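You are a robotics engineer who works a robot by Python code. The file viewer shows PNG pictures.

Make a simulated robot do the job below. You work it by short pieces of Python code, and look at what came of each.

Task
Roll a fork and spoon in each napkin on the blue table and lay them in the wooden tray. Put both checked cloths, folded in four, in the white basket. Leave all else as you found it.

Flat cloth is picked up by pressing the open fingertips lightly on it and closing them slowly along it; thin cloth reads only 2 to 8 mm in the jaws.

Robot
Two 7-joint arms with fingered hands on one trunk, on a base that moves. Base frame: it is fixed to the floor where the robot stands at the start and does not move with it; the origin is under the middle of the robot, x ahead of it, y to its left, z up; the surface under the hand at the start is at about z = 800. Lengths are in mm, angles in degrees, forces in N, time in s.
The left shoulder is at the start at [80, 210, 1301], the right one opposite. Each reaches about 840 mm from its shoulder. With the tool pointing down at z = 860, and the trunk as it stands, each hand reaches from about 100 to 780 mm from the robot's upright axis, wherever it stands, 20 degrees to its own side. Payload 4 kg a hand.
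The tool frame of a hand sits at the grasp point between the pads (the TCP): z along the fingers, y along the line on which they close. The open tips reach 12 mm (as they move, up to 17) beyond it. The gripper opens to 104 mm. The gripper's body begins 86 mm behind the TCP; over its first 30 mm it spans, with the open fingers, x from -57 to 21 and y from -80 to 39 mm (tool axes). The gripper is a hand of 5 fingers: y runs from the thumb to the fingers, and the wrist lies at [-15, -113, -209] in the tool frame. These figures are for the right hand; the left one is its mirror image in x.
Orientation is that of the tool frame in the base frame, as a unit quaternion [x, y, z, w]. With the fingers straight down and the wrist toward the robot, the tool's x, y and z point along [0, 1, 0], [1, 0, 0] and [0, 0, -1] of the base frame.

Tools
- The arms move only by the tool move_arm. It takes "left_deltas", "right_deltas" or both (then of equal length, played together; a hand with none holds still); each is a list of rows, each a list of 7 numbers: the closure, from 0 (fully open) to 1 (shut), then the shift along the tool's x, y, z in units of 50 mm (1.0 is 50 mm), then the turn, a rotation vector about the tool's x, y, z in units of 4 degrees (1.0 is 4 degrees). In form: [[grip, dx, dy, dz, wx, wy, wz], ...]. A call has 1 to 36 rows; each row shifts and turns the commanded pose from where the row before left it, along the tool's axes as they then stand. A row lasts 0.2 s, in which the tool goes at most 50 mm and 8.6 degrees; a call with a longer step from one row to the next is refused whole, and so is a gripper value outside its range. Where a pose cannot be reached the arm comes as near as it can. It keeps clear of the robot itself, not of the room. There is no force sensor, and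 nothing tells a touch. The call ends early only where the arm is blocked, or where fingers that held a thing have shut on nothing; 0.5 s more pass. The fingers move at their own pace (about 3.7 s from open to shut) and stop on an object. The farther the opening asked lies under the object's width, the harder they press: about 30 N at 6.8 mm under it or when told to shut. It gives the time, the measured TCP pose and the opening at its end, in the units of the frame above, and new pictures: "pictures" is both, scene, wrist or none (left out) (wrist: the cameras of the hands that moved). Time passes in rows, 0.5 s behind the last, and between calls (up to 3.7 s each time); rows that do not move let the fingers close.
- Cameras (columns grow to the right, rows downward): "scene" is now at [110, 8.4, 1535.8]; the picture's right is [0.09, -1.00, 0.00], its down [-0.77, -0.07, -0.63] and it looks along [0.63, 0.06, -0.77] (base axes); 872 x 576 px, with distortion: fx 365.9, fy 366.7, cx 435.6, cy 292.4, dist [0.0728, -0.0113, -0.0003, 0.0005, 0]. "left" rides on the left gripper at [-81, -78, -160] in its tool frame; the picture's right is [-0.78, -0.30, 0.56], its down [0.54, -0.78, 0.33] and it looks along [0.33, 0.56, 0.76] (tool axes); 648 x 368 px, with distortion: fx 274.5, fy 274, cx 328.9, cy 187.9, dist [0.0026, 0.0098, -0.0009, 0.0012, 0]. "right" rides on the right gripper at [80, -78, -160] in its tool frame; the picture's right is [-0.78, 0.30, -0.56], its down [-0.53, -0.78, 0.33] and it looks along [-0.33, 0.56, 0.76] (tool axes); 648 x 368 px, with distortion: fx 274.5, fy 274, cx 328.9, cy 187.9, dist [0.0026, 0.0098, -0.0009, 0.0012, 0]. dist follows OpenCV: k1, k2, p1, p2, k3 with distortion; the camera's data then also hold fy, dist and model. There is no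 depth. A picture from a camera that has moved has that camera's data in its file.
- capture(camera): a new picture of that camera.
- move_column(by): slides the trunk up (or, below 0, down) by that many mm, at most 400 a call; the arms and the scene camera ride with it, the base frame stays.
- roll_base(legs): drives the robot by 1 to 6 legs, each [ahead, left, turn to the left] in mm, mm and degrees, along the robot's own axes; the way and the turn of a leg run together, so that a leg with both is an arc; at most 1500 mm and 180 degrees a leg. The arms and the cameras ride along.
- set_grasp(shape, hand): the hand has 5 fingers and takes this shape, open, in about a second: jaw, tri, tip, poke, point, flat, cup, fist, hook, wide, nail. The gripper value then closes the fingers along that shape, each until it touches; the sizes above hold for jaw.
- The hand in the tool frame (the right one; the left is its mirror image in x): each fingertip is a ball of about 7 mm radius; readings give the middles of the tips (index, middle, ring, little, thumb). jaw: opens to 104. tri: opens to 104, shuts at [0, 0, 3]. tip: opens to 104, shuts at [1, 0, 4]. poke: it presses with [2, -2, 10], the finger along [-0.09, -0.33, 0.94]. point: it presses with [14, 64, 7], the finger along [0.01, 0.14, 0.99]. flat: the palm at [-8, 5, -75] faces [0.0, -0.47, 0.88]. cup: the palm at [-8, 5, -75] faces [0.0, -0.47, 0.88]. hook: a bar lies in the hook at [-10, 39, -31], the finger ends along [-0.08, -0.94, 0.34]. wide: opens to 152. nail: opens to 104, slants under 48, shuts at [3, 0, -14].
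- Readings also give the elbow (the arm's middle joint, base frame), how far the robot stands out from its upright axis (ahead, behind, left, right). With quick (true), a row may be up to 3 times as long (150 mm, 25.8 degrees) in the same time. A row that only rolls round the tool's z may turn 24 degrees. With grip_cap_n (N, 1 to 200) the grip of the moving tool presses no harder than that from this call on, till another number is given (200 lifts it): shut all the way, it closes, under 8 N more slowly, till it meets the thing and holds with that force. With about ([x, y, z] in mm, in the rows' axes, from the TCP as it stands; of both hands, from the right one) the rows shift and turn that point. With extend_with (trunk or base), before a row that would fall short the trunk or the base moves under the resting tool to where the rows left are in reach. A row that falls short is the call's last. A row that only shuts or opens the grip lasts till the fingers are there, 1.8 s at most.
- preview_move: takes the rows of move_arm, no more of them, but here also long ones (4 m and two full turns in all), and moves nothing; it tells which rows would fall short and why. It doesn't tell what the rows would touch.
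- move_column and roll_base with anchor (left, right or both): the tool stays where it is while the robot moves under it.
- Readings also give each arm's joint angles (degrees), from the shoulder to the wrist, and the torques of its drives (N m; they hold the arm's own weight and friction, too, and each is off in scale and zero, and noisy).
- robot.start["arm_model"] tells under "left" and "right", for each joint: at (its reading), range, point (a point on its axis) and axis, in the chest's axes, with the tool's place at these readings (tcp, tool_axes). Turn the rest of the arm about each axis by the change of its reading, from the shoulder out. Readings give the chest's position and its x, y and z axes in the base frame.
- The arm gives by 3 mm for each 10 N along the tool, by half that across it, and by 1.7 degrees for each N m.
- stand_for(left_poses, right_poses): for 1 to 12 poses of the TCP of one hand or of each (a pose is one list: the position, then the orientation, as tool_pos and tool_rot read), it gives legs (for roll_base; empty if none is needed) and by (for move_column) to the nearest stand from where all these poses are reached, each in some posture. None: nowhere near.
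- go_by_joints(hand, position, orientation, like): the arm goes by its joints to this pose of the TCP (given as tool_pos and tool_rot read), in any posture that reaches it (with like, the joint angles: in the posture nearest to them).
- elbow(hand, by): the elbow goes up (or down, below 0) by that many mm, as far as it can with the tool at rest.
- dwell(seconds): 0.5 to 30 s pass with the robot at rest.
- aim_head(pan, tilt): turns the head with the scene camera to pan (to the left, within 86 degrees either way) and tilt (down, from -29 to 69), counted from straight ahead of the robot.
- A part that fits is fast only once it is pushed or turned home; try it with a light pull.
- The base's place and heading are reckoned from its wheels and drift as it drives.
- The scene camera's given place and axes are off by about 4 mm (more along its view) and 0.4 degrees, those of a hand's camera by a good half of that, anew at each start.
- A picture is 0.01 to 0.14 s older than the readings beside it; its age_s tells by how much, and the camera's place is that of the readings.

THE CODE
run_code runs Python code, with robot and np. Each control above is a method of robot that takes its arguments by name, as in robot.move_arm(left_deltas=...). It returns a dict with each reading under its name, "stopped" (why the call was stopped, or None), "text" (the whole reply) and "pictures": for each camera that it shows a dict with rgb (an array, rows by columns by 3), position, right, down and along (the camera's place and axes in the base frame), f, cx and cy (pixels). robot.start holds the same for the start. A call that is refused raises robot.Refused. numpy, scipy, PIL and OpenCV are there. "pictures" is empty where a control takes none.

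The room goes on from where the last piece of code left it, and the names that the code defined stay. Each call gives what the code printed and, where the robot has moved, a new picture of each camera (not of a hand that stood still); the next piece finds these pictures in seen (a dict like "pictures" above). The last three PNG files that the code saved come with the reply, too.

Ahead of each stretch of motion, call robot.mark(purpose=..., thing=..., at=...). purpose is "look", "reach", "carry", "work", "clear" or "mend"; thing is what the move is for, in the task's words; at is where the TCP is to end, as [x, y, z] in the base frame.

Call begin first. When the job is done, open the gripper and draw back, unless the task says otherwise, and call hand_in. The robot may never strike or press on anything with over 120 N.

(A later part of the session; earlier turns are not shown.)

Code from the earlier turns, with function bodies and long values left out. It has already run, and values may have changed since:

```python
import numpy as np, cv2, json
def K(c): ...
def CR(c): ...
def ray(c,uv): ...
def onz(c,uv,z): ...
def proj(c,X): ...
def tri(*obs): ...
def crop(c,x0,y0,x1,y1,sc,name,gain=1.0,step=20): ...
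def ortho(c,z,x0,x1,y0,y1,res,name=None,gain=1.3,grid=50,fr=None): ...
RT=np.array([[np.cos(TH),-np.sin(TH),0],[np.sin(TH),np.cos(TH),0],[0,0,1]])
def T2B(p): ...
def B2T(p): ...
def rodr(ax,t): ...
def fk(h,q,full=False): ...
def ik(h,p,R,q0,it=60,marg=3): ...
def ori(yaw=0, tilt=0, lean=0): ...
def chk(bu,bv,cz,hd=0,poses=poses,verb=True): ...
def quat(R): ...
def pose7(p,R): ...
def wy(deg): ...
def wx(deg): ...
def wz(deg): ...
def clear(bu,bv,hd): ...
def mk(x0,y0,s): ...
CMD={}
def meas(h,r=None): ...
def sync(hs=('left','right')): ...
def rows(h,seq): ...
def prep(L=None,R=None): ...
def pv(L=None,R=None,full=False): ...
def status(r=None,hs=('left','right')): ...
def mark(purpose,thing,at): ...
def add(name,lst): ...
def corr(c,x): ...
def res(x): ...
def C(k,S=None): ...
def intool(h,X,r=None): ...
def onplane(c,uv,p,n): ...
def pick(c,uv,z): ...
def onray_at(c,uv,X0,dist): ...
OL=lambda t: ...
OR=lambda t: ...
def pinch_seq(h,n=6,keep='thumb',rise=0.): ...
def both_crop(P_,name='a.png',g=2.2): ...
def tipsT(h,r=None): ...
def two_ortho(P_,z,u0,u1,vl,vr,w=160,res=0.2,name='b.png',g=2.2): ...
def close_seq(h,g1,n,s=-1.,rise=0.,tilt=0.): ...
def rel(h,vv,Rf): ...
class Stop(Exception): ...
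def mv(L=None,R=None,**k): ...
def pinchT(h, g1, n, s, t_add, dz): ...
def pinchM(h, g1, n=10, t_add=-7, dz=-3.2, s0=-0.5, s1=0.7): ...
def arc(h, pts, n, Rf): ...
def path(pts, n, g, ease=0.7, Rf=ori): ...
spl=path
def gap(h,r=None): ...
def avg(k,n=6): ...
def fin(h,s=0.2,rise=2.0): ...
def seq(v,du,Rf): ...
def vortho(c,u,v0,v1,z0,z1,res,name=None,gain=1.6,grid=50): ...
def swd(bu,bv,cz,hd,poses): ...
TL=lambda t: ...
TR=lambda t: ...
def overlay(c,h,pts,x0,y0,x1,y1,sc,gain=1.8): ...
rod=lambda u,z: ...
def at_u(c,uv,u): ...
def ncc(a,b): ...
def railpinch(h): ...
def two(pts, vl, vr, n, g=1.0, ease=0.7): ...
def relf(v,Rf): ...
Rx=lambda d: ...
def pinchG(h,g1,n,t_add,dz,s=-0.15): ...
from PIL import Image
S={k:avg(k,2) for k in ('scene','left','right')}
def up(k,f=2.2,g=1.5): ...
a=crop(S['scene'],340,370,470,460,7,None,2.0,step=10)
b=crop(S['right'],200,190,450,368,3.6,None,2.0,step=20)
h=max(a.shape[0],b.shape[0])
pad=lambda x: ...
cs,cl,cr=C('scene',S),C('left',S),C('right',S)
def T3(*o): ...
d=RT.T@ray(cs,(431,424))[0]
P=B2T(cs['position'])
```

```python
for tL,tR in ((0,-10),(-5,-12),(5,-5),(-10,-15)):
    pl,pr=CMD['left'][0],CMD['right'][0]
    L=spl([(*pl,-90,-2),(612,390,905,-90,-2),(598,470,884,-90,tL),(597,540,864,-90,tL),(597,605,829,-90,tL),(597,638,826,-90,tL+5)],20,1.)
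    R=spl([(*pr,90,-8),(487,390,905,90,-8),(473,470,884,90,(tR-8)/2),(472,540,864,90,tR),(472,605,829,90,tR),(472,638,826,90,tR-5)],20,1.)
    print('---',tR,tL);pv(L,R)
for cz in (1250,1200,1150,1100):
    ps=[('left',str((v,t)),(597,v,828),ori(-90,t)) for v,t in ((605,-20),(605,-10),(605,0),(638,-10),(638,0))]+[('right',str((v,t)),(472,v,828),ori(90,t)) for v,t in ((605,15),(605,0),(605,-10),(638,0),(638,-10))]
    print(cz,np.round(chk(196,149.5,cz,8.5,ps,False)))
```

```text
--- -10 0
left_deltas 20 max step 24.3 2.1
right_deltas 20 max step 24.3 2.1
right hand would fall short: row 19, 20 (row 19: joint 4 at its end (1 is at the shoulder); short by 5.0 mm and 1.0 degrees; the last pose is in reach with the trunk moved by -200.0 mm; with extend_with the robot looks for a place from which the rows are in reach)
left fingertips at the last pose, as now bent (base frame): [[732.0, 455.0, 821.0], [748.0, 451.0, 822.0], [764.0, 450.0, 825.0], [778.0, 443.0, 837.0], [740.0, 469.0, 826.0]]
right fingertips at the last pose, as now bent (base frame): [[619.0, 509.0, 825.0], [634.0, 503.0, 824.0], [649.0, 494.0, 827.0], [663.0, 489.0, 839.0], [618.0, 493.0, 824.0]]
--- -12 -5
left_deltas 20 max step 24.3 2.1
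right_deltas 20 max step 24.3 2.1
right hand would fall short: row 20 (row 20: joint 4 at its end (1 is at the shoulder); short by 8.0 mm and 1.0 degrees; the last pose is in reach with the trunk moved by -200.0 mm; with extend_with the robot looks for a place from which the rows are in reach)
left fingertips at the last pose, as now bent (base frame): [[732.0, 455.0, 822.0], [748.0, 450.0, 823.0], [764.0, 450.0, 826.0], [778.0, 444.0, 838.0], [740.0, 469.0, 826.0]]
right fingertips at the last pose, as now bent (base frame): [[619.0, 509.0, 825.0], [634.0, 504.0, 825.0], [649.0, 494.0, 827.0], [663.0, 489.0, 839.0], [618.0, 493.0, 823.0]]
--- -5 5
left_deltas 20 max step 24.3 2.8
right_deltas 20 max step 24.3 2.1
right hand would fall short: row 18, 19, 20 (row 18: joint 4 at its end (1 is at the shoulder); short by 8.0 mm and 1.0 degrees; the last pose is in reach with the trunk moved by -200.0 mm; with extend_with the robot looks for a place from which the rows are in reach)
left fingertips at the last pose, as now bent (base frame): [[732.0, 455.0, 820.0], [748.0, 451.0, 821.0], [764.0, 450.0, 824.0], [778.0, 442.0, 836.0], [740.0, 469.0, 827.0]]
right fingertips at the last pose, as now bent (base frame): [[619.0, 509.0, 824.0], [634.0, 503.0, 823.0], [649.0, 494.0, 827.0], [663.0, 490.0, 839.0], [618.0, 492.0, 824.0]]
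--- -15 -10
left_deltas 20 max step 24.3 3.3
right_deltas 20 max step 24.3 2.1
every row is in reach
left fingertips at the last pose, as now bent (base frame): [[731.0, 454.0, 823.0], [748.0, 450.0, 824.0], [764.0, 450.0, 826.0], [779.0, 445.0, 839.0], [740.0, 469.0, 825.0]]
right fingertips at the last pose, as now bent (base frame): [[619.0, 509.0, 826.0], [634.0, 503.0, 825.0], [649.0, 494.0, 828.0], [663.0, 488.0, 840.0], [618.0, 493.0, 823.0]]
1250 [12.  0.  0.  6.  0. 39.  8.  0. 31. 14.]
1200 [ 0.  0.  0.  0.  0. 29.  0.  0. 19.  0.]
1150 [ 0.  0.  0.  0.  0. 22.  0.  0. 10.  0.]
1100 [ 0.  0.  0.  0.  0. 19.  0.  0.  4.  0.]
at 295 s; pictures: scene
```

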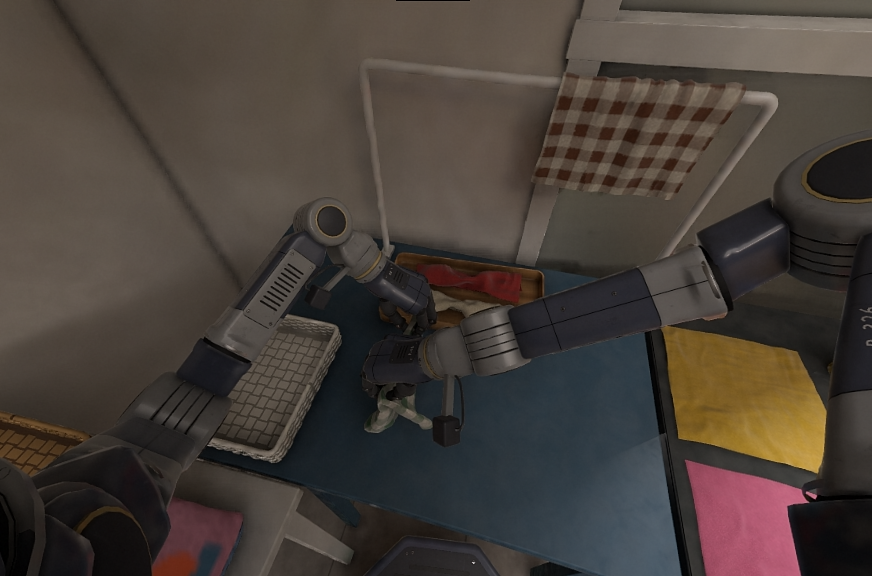

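```python
mark('carry','green checked cloth',[535,605,829])
pl,pr=CMD['left'][0],CMD['right'][0]
L=spl([(*pl,-90,-2),(609,390,908,-90,-4),(598,470,885,-90,-7),(597,545,866,-90,-10)],14,1.,0.6)
R=spl([(*pr,90,-8),(484,390,908,90,-8),(473,470,885,90,-8),(472,545,866,90,-8)],14,1.,0.6)
mv(L,R,grip_cap_n=13)
print(gap('left'),gap('right'))
S={k:avg(k,2) for k in ('scene','left','right')}
Image.fromarray(np.vstack([up('left',2),up('right',2)])).save('l0.png')
```

```text
NOTE ["left joints allow a turn about the tool's z of: [70.0, -130.0]", "right joints allow a turn about the tool's z of: [0.0, 0.0]"]
t 299.0 stopped None chest [ 195.4  151.4 1252. ]
left pos [596.4 545.6 865.1] err [-0.6  0.6 -0.9] rot err [ 0.2 -0.3  0.3] open 9.7 g 1.0
   q [  54.   50.  -50.   50.   80. -106. -110.] tau [ 0.1 11.3  1.1  4.5  0.9 -0.3 -0. ] elb [ 332.  571. 1049.]
   tips [[-6.2, 11.5, 3.6], [10.9, 11.7, 2.8], [27.2, 7.7, -0.7], [42.2, 10.0, -12.1], [-0.8, -3.1, 0.0]] low z [856.5 857.4 860.3 872.  857.6]
right pos [473.1 544.7 865. ] err [ 1.1 -0.3 -1. ] rot err [-0.1 -0.1 -0.1] open 6.5 g 1.0
   q [ -35.   79. -117.   52.   84.  -17.   17.] tau [ 0.6 14.   4.5  0.4 -0.   0.9  0.1] elb [ 530.  142. 1203.]
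   tips [[5.2, 11.8, 3.6], [-11.7, 9.4, 3.8], [-27.5, 5.7, -0.8], [-43.0, 8.2, -12.1], [0.3, -3.9, 1.4]] low z [856.  855.6 859.6 871.2 856.1]
[16.  19.1] [16.6 18.1]
at 299 s; pictures: scene, right, left, l0.png
```

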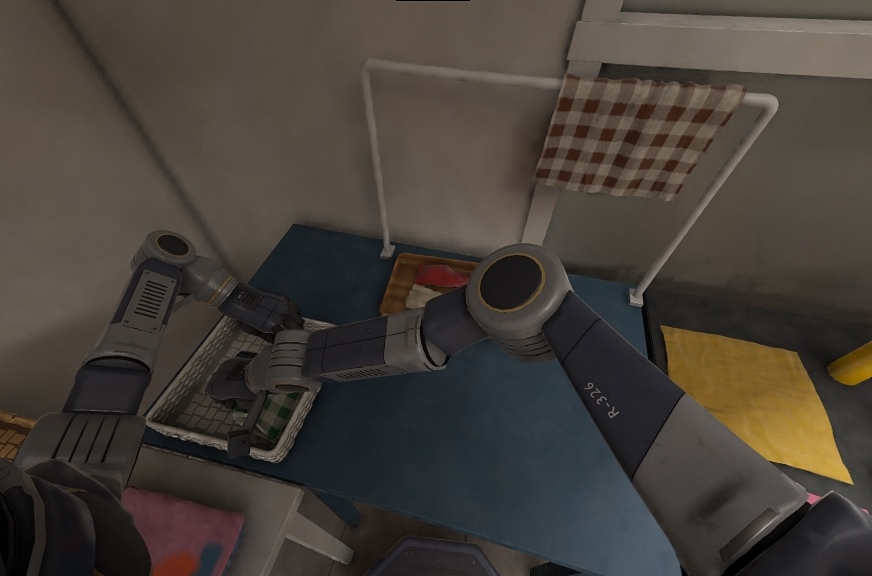

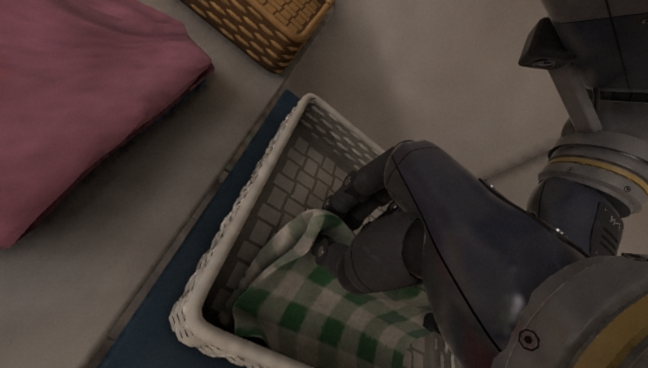

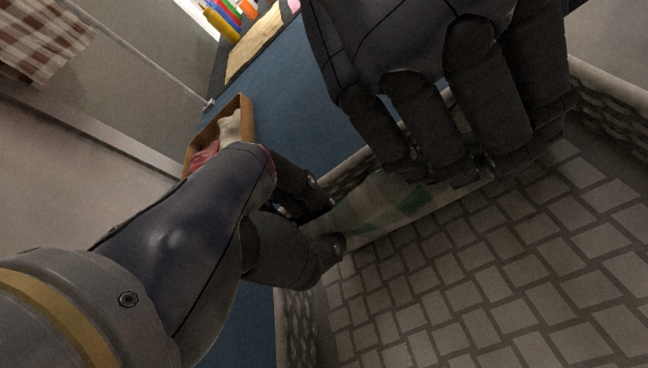

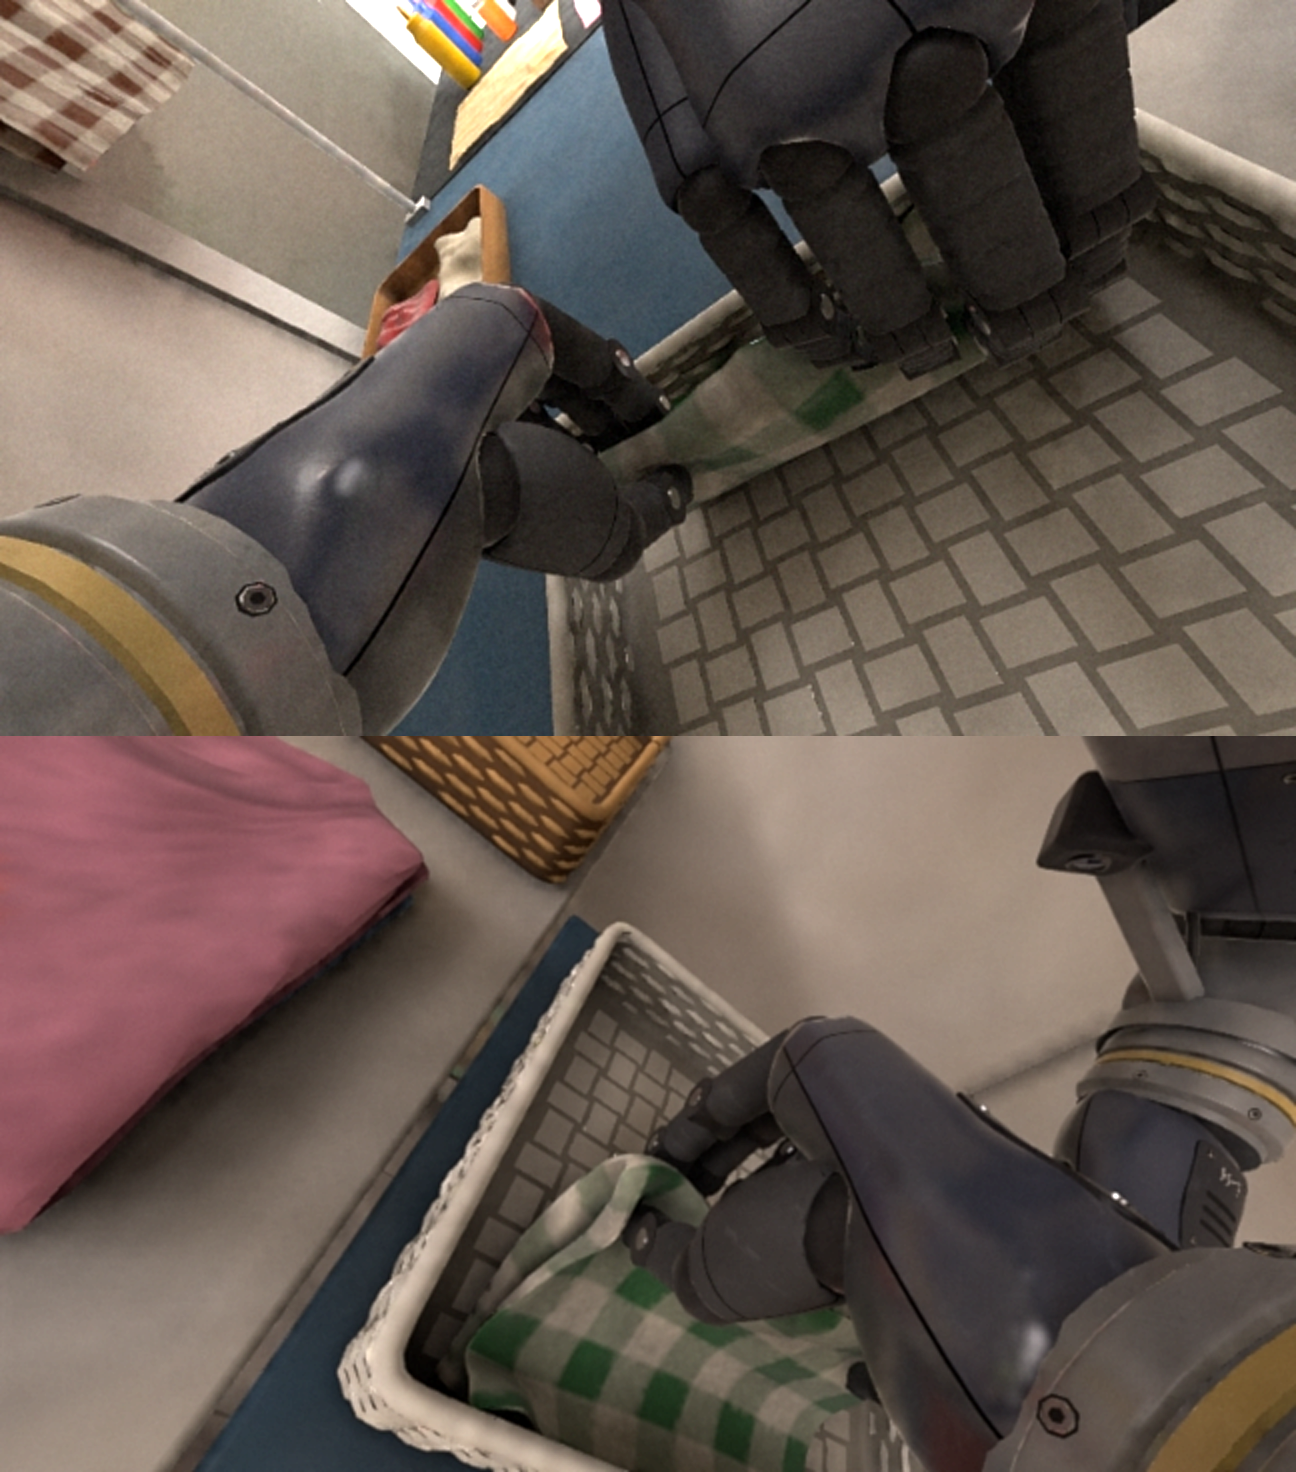

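```python
pl,pr=CMD['left'][0],CMD['right'][0]
L=spl([(*pl,-90,-10),(597,578,846,-90,-9),(597,608,828,-90,-7)],8,1.,0.6)
R=spl([(*pr,90,-8),(472,578,846,90,-10),(472,608,828,90,-12)],8,1.,0.6)
S_,kw=prep(L,R);t=robot.preview_move(**kw)['text'];print(t)
if 'every row is in reach' in t:
    mv(L,R,grip_cap_n=13)
    print(gap('left'),gap('right'))
    S={k:avg(k,2) for k in ('scene','left','right')}
    Image.fromarray(np.vstack([up('left',2),up('right',2)])).save('l0.png')
```

```text
every row is in reach
left fingertips at the last pose, as now bent (base frame): [[723.0, 425.0, 825.0], [740.0, 421.0, 827.0], [757.0, 421.0, 829.0], [771.0, 417.0, 841.0], [732.0, 439.0, 828.0]]
right fingertips at the last pose, as now bent (base frame): [[611.0, 480.0, 826.0], [626.0, 474.0, 826.0], [641.0, 465.0, 829.0], [655.0, 461.0, 841.0], [611.0, 463.0, 826.0]]
NOTE ["left joints allow a turn about the tool's z of: [40.0, -140.0]", "right joints allow a turn about the tool's z of: [0.0, 0.0]"]
t 301.5 stopped None chest [ 195.3  151.8 1252. ]
left pos [597.  609.1 828. ] err [0.  1.1 0. ] rot err [ 0.1  0.  -0. ] open 9.7 g 1.0
   q [  49.   57.  -50.   27.   77. -103. -126.] tau [-0.5 12.7  0.5  4.2  0.8 -0.5  0. ] elb [ 362.  582. 1080.]
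   tips [[-6.2, 11.5, 3.6], [10.9, 11.7, 2.8], [27.2, 7.7, -0.7], [42.2, 10.0, -12.1], [-0.8, -3.1, 0.0]] low z [818.8 819.6 822.6 834.2 820.6]
right pos [473.  608.  827.2] err [ 1.  -0.  -0.8] rot err [ 0.1 -0.1  0.1] open 6.5 g 1.0
   q [-50.  65. -92.  20. 105. -19. -27.] tau [ 0.2 15.   2.4  1.9  0.3  0.8  0.1] elb [ 460.  175. 1128.]
   tips [[5.2, 11.8, 3.6], [-11.7, 9.4, 3.8], [-27.5, 5.7, -0.8], [-43.0, 8.2, -12.1], [0.3, -3.9, 1.4]] low z [819.1 818.5 822.2 833.8 818. ]
[16.  19.1] [16.6 18.1]
at 302 s; pictures: scene, right, left, l0.png
```

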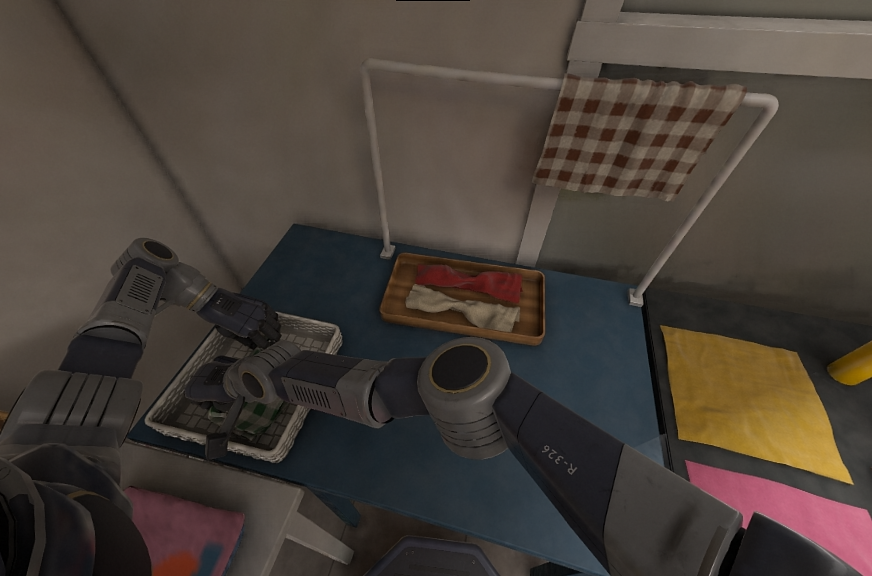

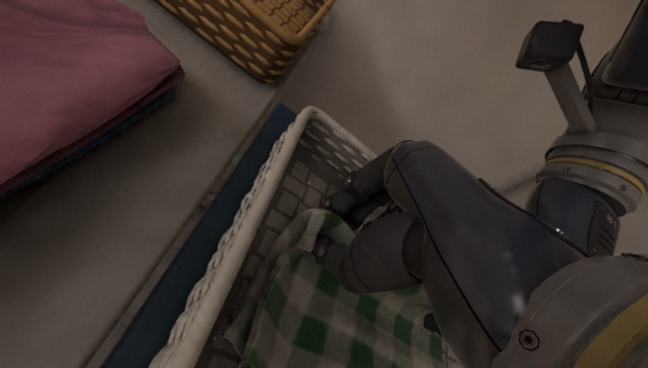

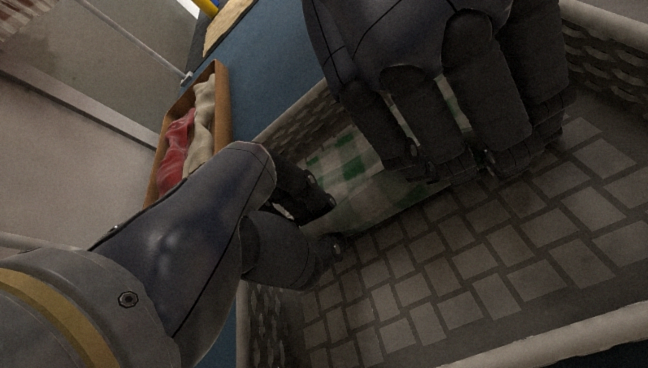

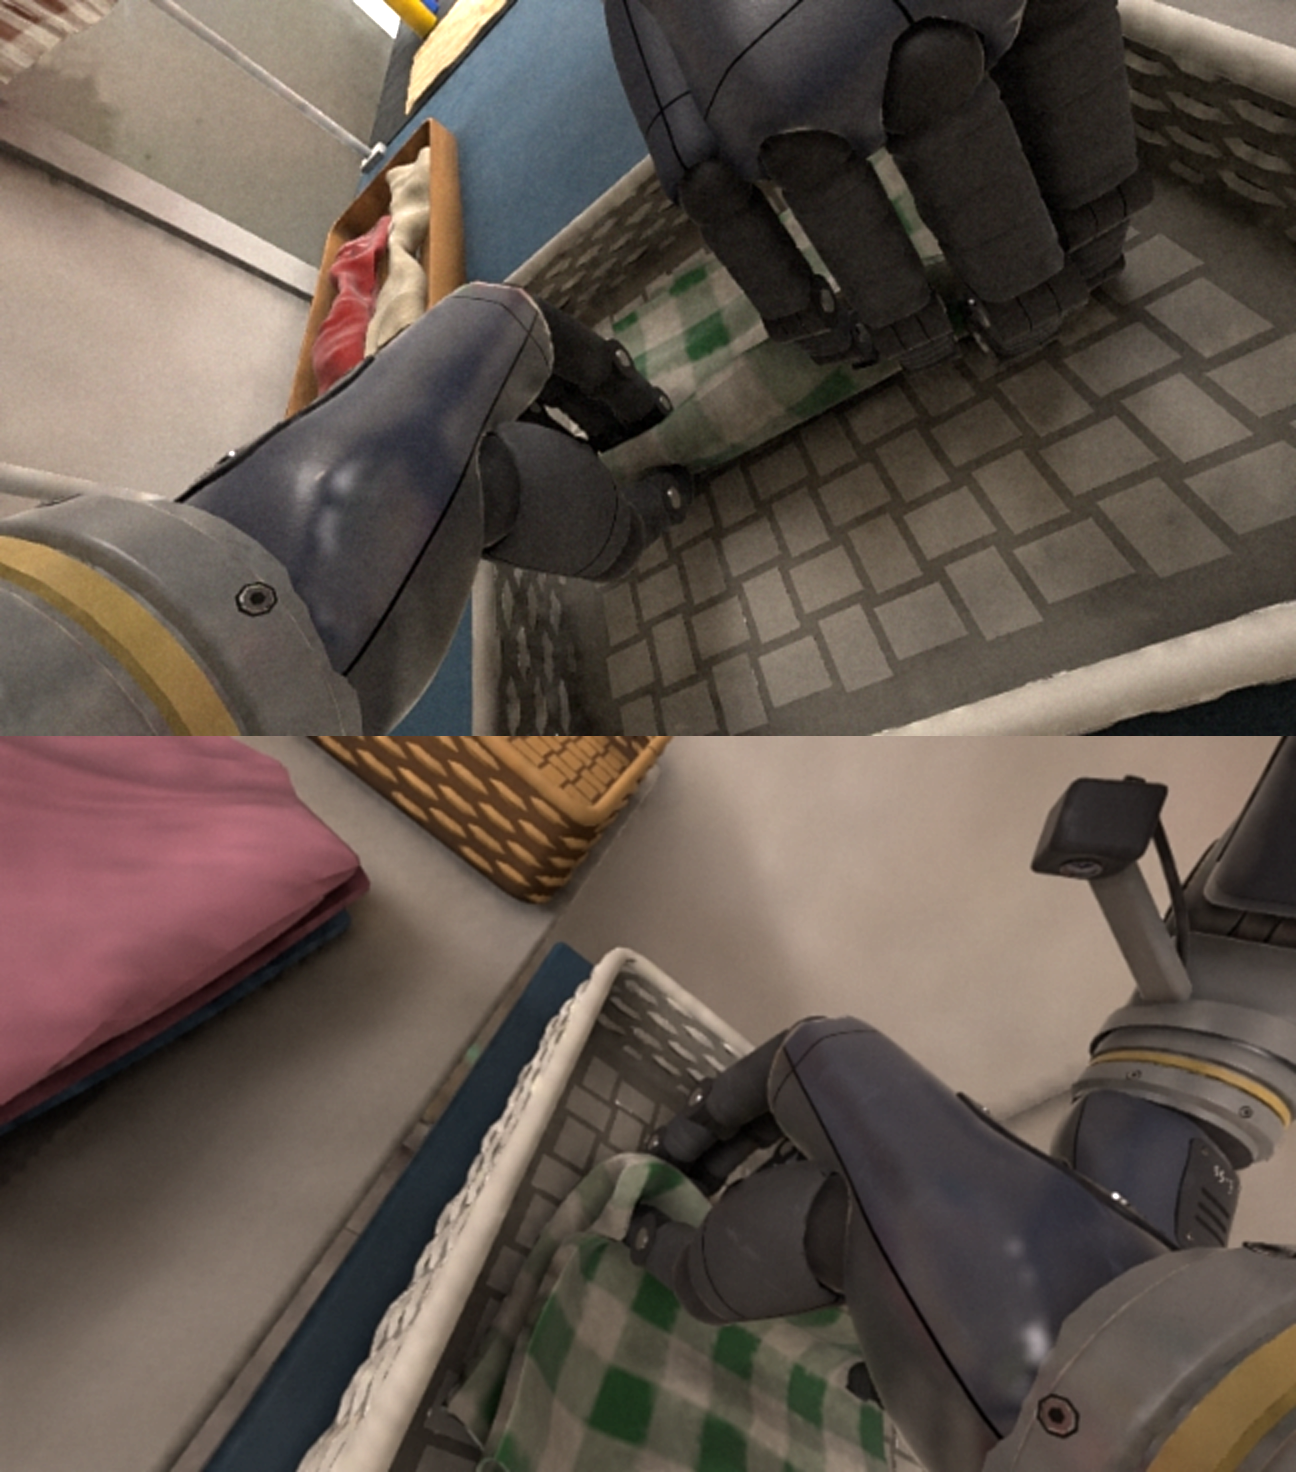

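```python
mark('clear','green checked cloth',[535,636,836])
L=[(3,np.array([597,616,828.]),ori(-90,-5),0.75),(4,np.array([597,636,830.]),ori(-90,0),0.68)]
R=[(3,np.array([472,616,830.]),ori(90,-14),0.75),(4,np.array([472,636,836.]),ori(90,-17),0.68)]
S_,kw=prep(L,R);t=robot.preview_move(**kw)['text'];print(t)
if 'every row is in reach' in t:
    mv(L,R,grip_cap_n=13)
    S={k:avg(k,2) for k in ('scene','left','right')}
    Image.fromarray(np.vstack([up('left',2,1.8),up('right',2,1.8)])).save('l0.png')
```

```text
every row is in reach
left fingertips at the last pose, as now bent (base frame): [[731.0, 453.0, 826.0], [747.0, 449.0, 827.0], [764.0, 448.0, 830.0], [778.0, 443.0, 842.0], [739.0, 466.0, 830.0]]
right fingertips at the last pose, as now bent (base frame): [[618.0, 507.0, 836.0], [633.0, 502.0, 835.0], [648.0, 492.0, 838.0], [662.0, 487.0, 850.0], [618.0, 491.0, 834.0]]
NOTE ["left joints allow a turn about the tool's z of: [50.0, -130.0]", "right joints allow a turn about the tool's z of: [0.0, 0.0]"]
t 303.3 stopped None chest [ 195.3  152.  1249.4]
left pos [597.2 636.9 830.1] err [0.2 0.9 0.1] rot err [-0.   0.2 -0.1] open 32.7 g 0.68
   q [  50.   59.  -52.   30.   73. -101. -125.] tau [-0.8 12.7  0.5  3.9  0.7 -0.3 -0.1] elb [ 358.  589. 1083.]
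   tips [[-5.6, 23.2, 4.1], [10.6, 23.3, 3.5], [26.8, 24.1, 0.6], [41.4, 26.2, -12.3], [0.0, -24.6, 3.0]] low z [819.  819.6 822.4 835.2 820.1]
right pos [472.6 636.5 835.9] err [ 0.6  0.5 -0.1] rot err [-0.2  0.1  0.2] open 31.9 g 0.68
   q [-59.  65. -77.   6. 119. -19. -53.] tau [-0.  14.8  1.3  2.6  0.4  0.6  0.1] elb [ 426.  193. 1119.]
   tips [[6.1, 23.0, 3.8], [-10.7, 24.0, 4.7], [-27.8, 23.5, 0.4], [-43.1, 26.3, -12.1], [-0.1, -24.8, 3.1]] low z [831.9 831.3 835.3 848.  818.8]
at 303 s; pictures: scene, right, left, l0.png
```

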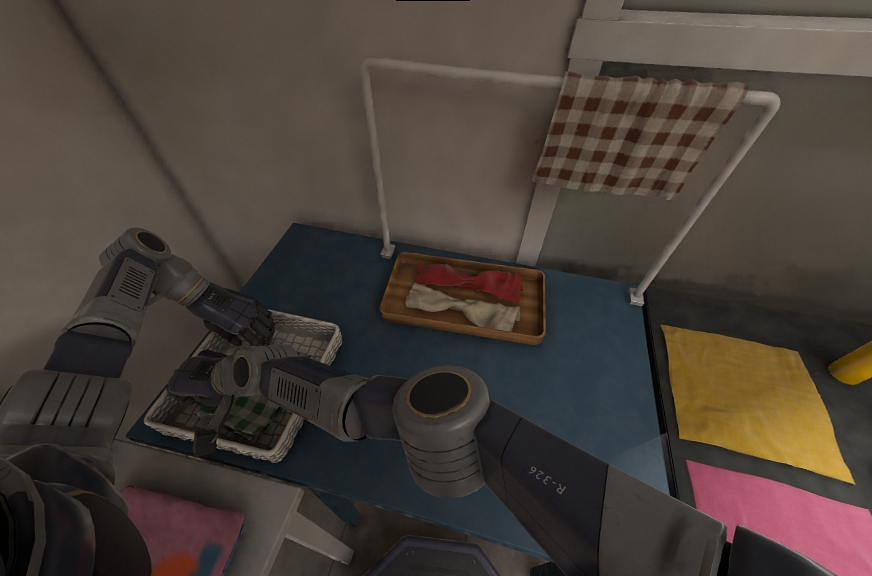

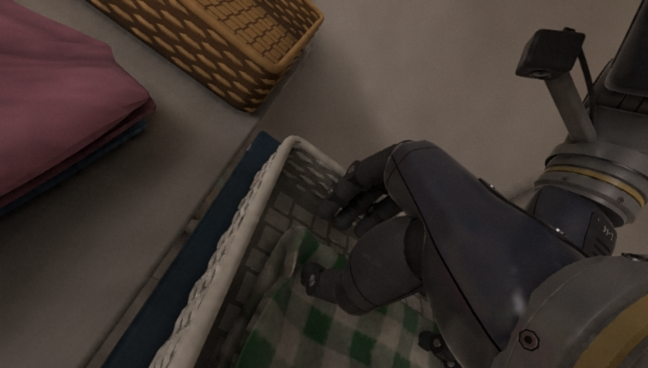

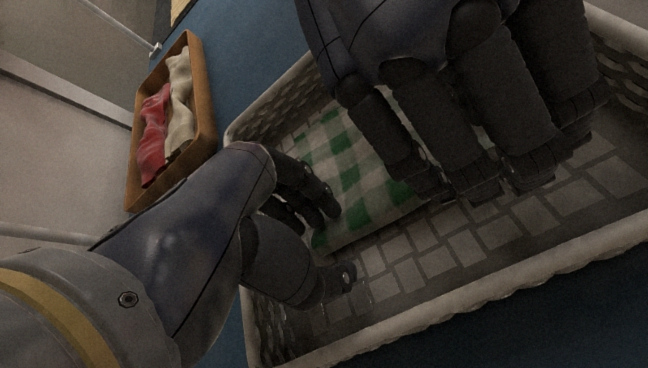

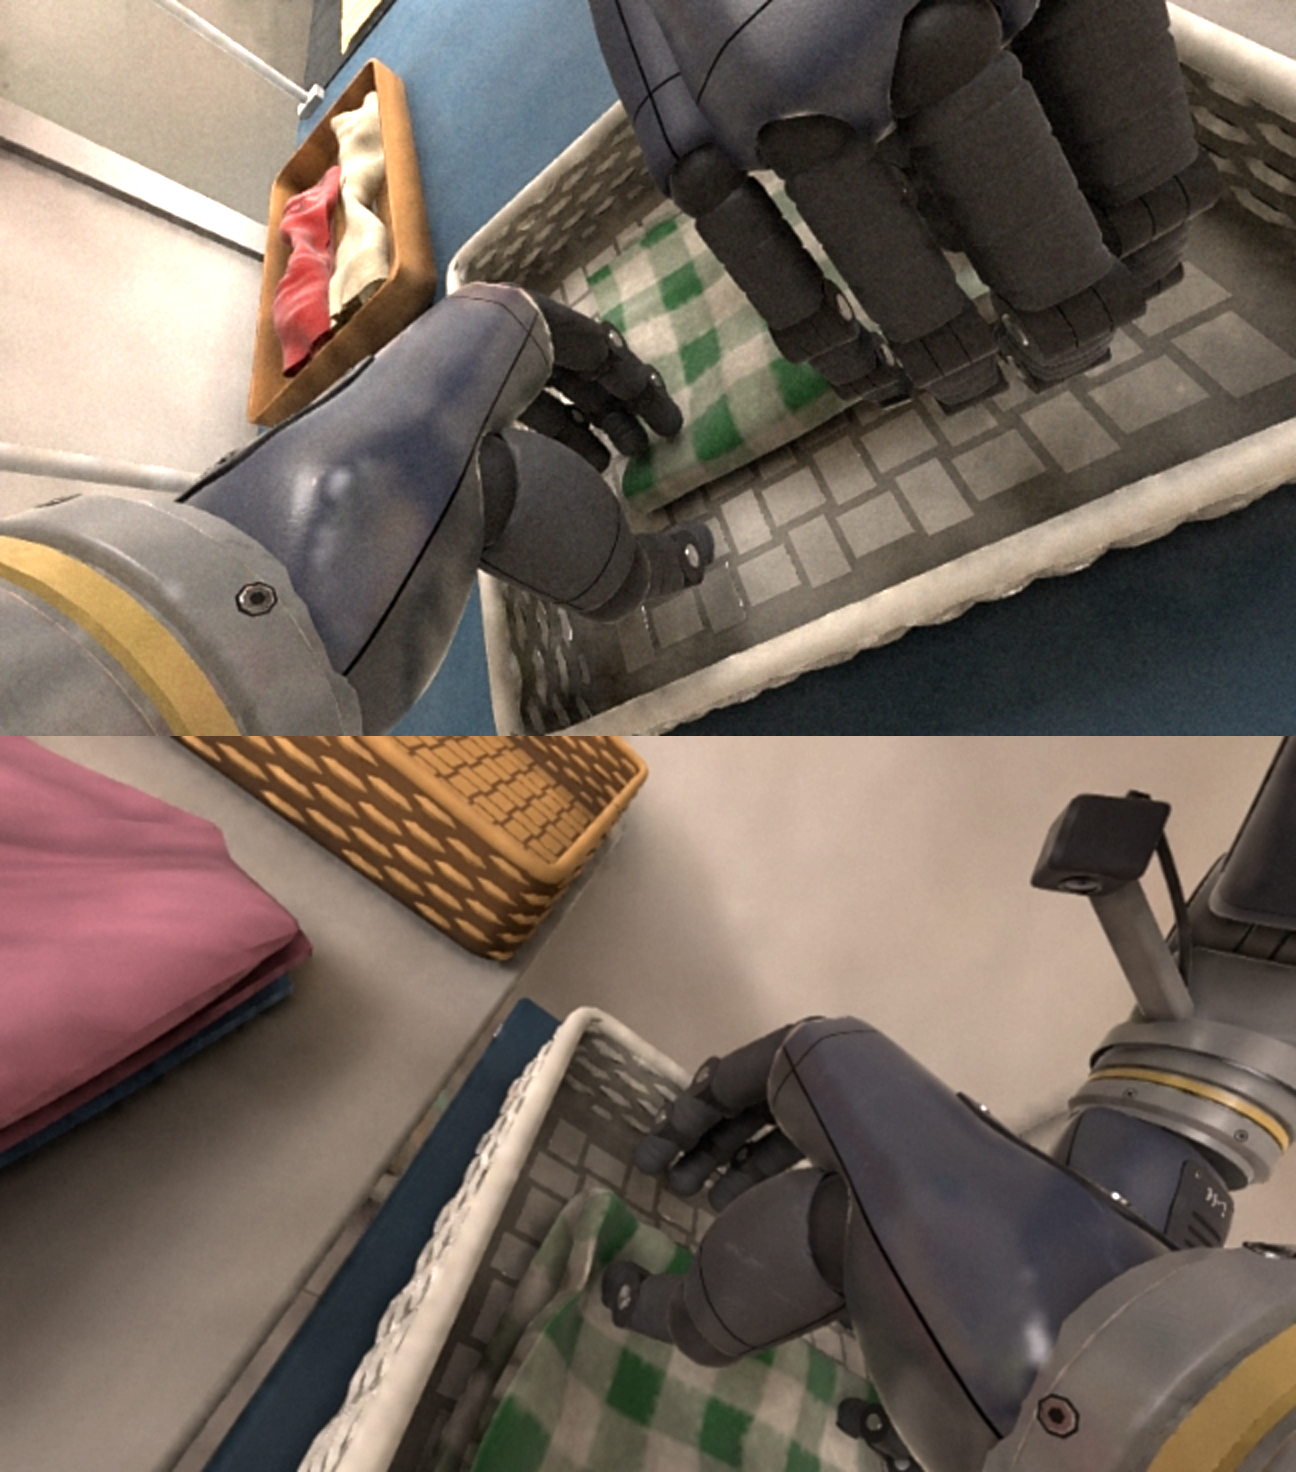

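```python
pl,pr=CMD['left'][0],CMD['right'][0]
L=spl([(*pl,-90,0),(597,630,880,-90,0),(610,590,950,-80,-2),(690,380,1120,-42,-15),(810,180,1262,-12,-30),(880,122,1296,-5,-35),(914,117,1291,-5,-35)],28,0.6,0.8)
R=spl([(*pr,90,-17),(472,622,886,90,-17),(485,550,955,82,-15),(620,220,1120,42,-18),(800,-40,1262,12,-30),(880,-88,1296,5,-35),(914,-91,1291,5,-35)],28,0.6,0.8)
for s in (L,R):
    for i in range(3): s[i]=(s[i][0],s[i][1],0.68)
pv(L,R)
for a,b in zip(L,R): print(a[0].round(),b[0].round())
```

```text
left_deltas 28 max step 41.5 5.9
right_deltas 28 max step 52.0 5.4
every row is in reach
left fingertips at the last pose, as now bent (base frame): [[931.0, -133.0, 1301.0], [938.0, -117.0, 1301.0], [941.0, -102.0, 1305.0], [941.0, -86.0, 1316.0], [896.0, -114.0, 1274.0]]
right fingertips at the last pose, as now bent (base frame): [[881.0, -320.0, 1301.0], [879.0, -337.0, 1301.0], [874.0, -353.0, 1304.0], [866.0, -367.0, 1315.0], [841.0, -319.0, 1274.0]]
[597. 636. 839.] [472. 634. 847.]
[597. 635. 852.] [472. 630. 863.]
[597. 632. 869.] [472. 623. 883.]
[597. 628. 889.] [473. 610. 904.]
[600. 618. 911.] [477. 588. 926.]
[606. 602. 935.] [483. 559. 948.]
[612. 583. 958.] [490. 529. 969.]
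[619. 562. 981.] [500. 495. 990.]
[ 628.  537. 1004.] [ 512.  458. 1010.]
[ 638.  509. 1027.] [ 528.  418. 1030.]
[ 649.  479. 1050.] [ 545.  376. 1049.]
[ 661.  447. 1072.] [ 564.  333. 1068.]
[ 675.  415. 1095.] [ 585.  289. 1087.]
[ 688.  383. 1118.] [ 606.  246. 1107.]
[ 703.  353. 1140.] [ 628.  205. 1128.]
[ 718.  322. 1163.] [ 650.  164. 1149.]
[ 734.  292. 1185.] [ 673.  123. 1170.]
[ 751.  263. 1206.] [ 697.   84. 1191.]
[ 768.  235. 1225.] [ 721.   48. 1210.]
[ 786.  210. 1242.] [ 746.   16. 1228.]
[ 804.  188. 1257.] [ 771.  -12. 1245.]
[ 822.  167. 1271.] [ 795.  -36. 1259.]
[ 841.  147. 1283.] [ 820.  -57. 1274.]
[ 859.  131. 1292.] [ 845.  -74. 1287.]
[ 877.  123. 1296.] [ 868.  -85. 1295.]
[ 892.  119. 1295.] [ 887.  -89. 1296.]
[ 905.  118. 1293.] [ 903.  -91. 1293.]
[ 914.  117. 1291.] [ 914.  -91. 1291.]
at 303 s; pictures: scene
```

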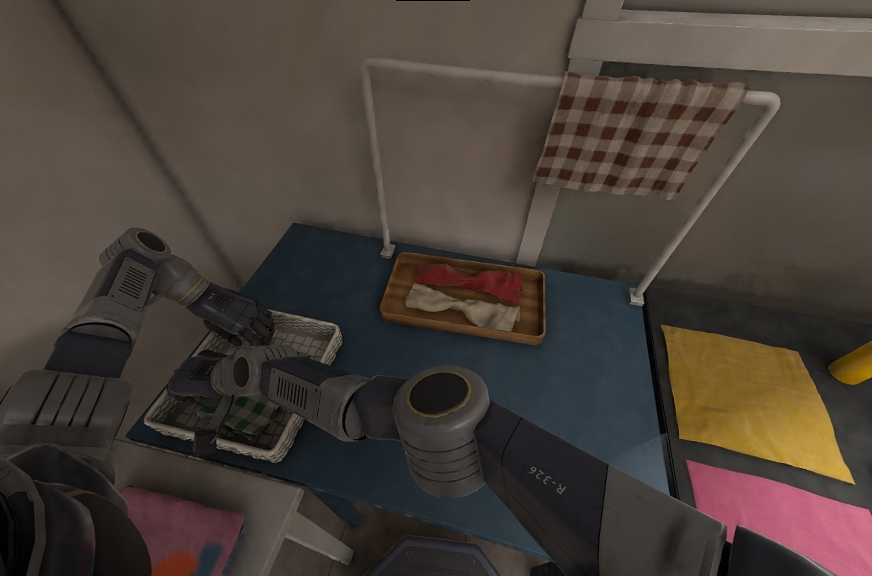

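```python
L=spl([(*pl,-90,0),(597,630,880,-90,0),(610,590,950,-80,-2),(690,380,1120,-42,-15),(810,180,1262,-12,-30),(880,122,1296,-5,-35),(914,117,1291,-5,-35)],31,0.6,0.8)
R=spl([(*pr,90,-17),(472,622,886,90,-17),(485,550,955,82,-15),(620,220,1120,42,-18),(800,-40,1262,12,-30),(880,-88,1296,5,-35),(914,-91,1291,5,-35)],31,0.6,0.8)
for s in (L,R):
    for i in range(3): s[i]=(s[i][0],s[i][1],0.68)
mark('reach','brown checked cloth',[914,13,1291])
mv(L,R,grip_cap_n=10)
S={k:avg(k,2) for k in ('scene','left','right')}
ortho(C('scene',S),815,390,700,440,730,0.35,'o0.png',2.0,50,T2B);
both_crop(S,'b0.png',1.4)
```

```text
NOTE ["left joints allow a turn about the tool's z of: [70.0, -50.0]", "right joints allow a turn about the tool's z of: [0.0, -70.0]"]
t 310.7 stopped None chest [ 196.9  147.4 1249.3]
left pos [ 914.4  117.7 1289.4] err [ 0.4  0.7 -1.6] rot err [-0.  -0.2  0.1] open 40.2 g 0.6
   q [-13.  92. -53.  50.  17. -63.  43.] tau [-0.6 15.2  1.5  3.3 -0.7  0.9 -0.1] elb [ 542.  359. 1245.]
   tips [[-6.8, 27.3, 4.0], [11.1, 27.8, 4.4], [26.7, 28.8, -0.1], [42.0, 30.9, -12.2], [-0.4, -28.2, 3.1]] low z [1294.9 1294.8 1299.1 1310.2 1263.6]
right pos [ 914.1  -92.2 1290.9] err [ 0.1 -1.2 -0.1] rot err [ 0.   0.1 -0.1] open 39.7 g 0.6
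   q [ 60. 100. -71.  81.  61. -47.  36.] tau [ 0.4 11.8  6.1  0.5 -0.4  0.9  0.1] elb [ 471. -292. 1297.]
   tips [[6.2, 28.8, 3.9], [-11.2, 27.0, 3.1], [-27.9, 28.0, 0.5], [-42.4, 29.8, -12.4], [-1.8, -27.7, 2.3]] low z [1297.2 1296.8 1299.5 1311.1 1266.2]
at 311 s; pictures: scene, right, left, o0.png, b0.png
```

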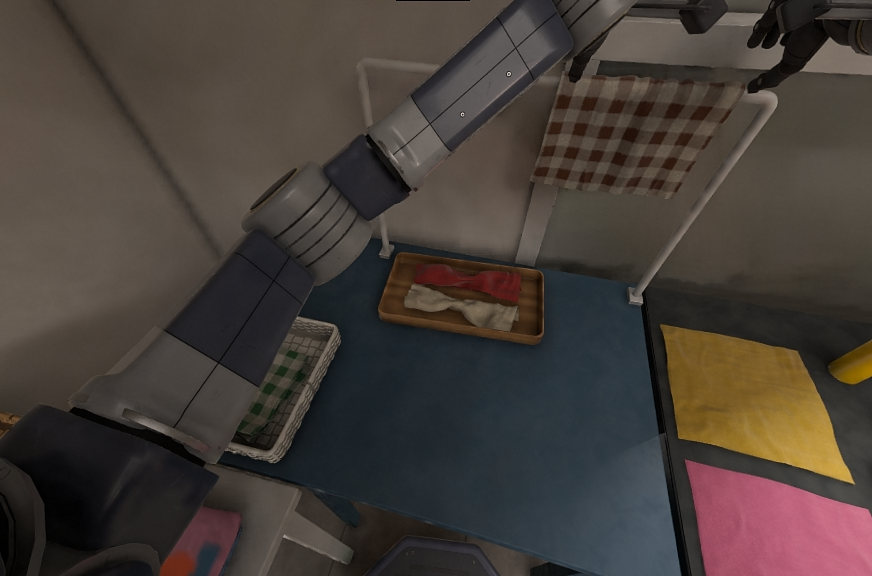

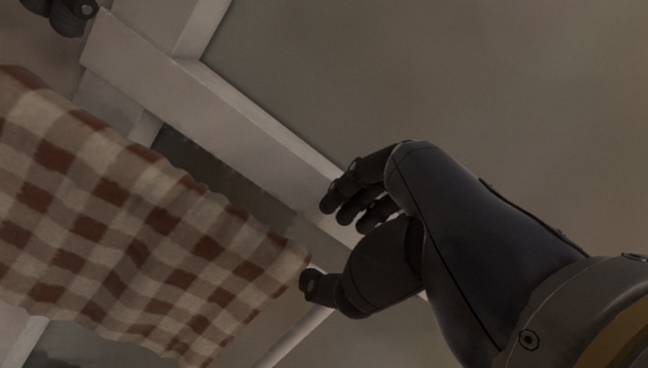

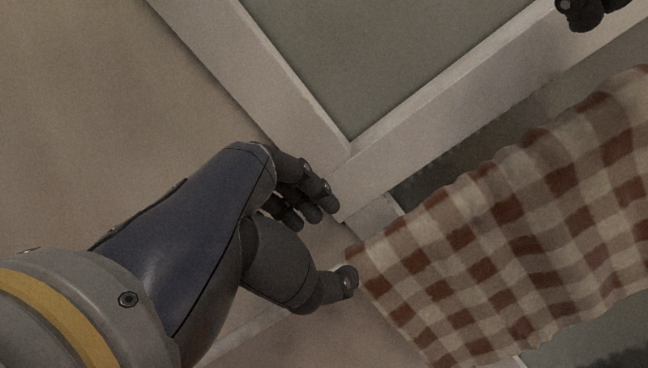

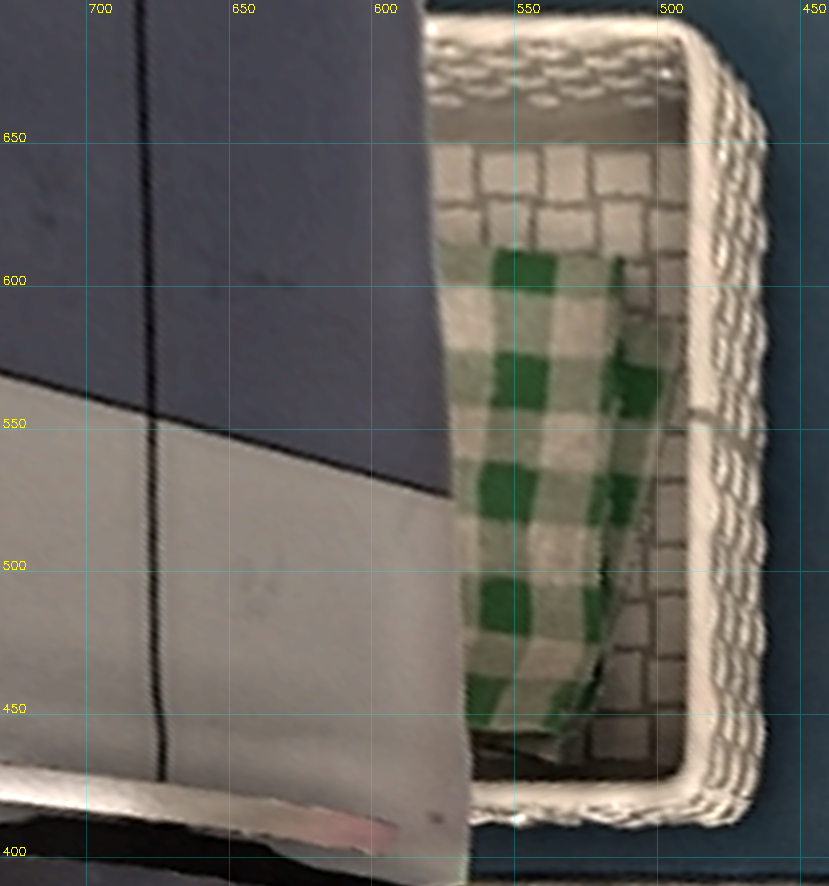

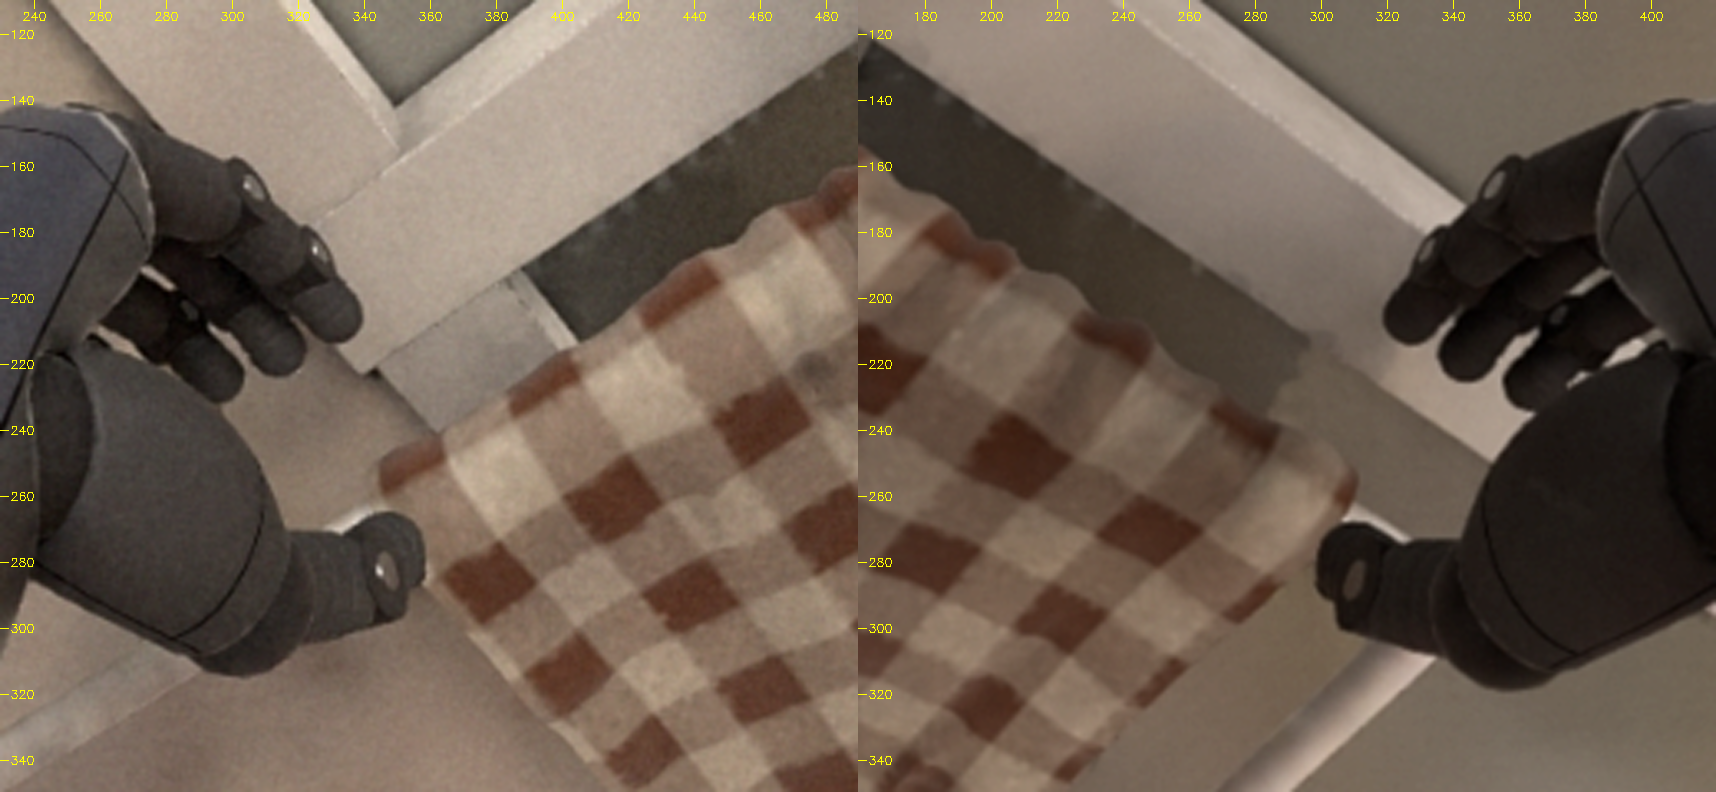

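```python
cs,cl,cr=C('scene',S),C('left',S),C('right',S)
a=vortho(cl,936,-140,170,1040,1290,0.4,None,1.7)
b=vortho(cr,936,-140,170,1040,1290,0.4,None,1.7)
c=vortho(cs,936,-140,170,1040,1290,0.4,None,1.7)
Image.fromarray(np.hstack([a,b])).save('v0.png');Image.fromarray(c).save('v1.png')
print(at_u(cl,(345,252),941),at_u(cr,(310,255),941))
print(at_u(cl,(346,260),934),at_u(cr,(304,268),934))
```

```text
[ 941.   127.8 1259.2] [ 941.  -102.4 1257.1]
[ 934.   129.1 1256.6] [ 934.  -103.6 1248.1]
at 311 s; pictures: v0.png, v1.png
```

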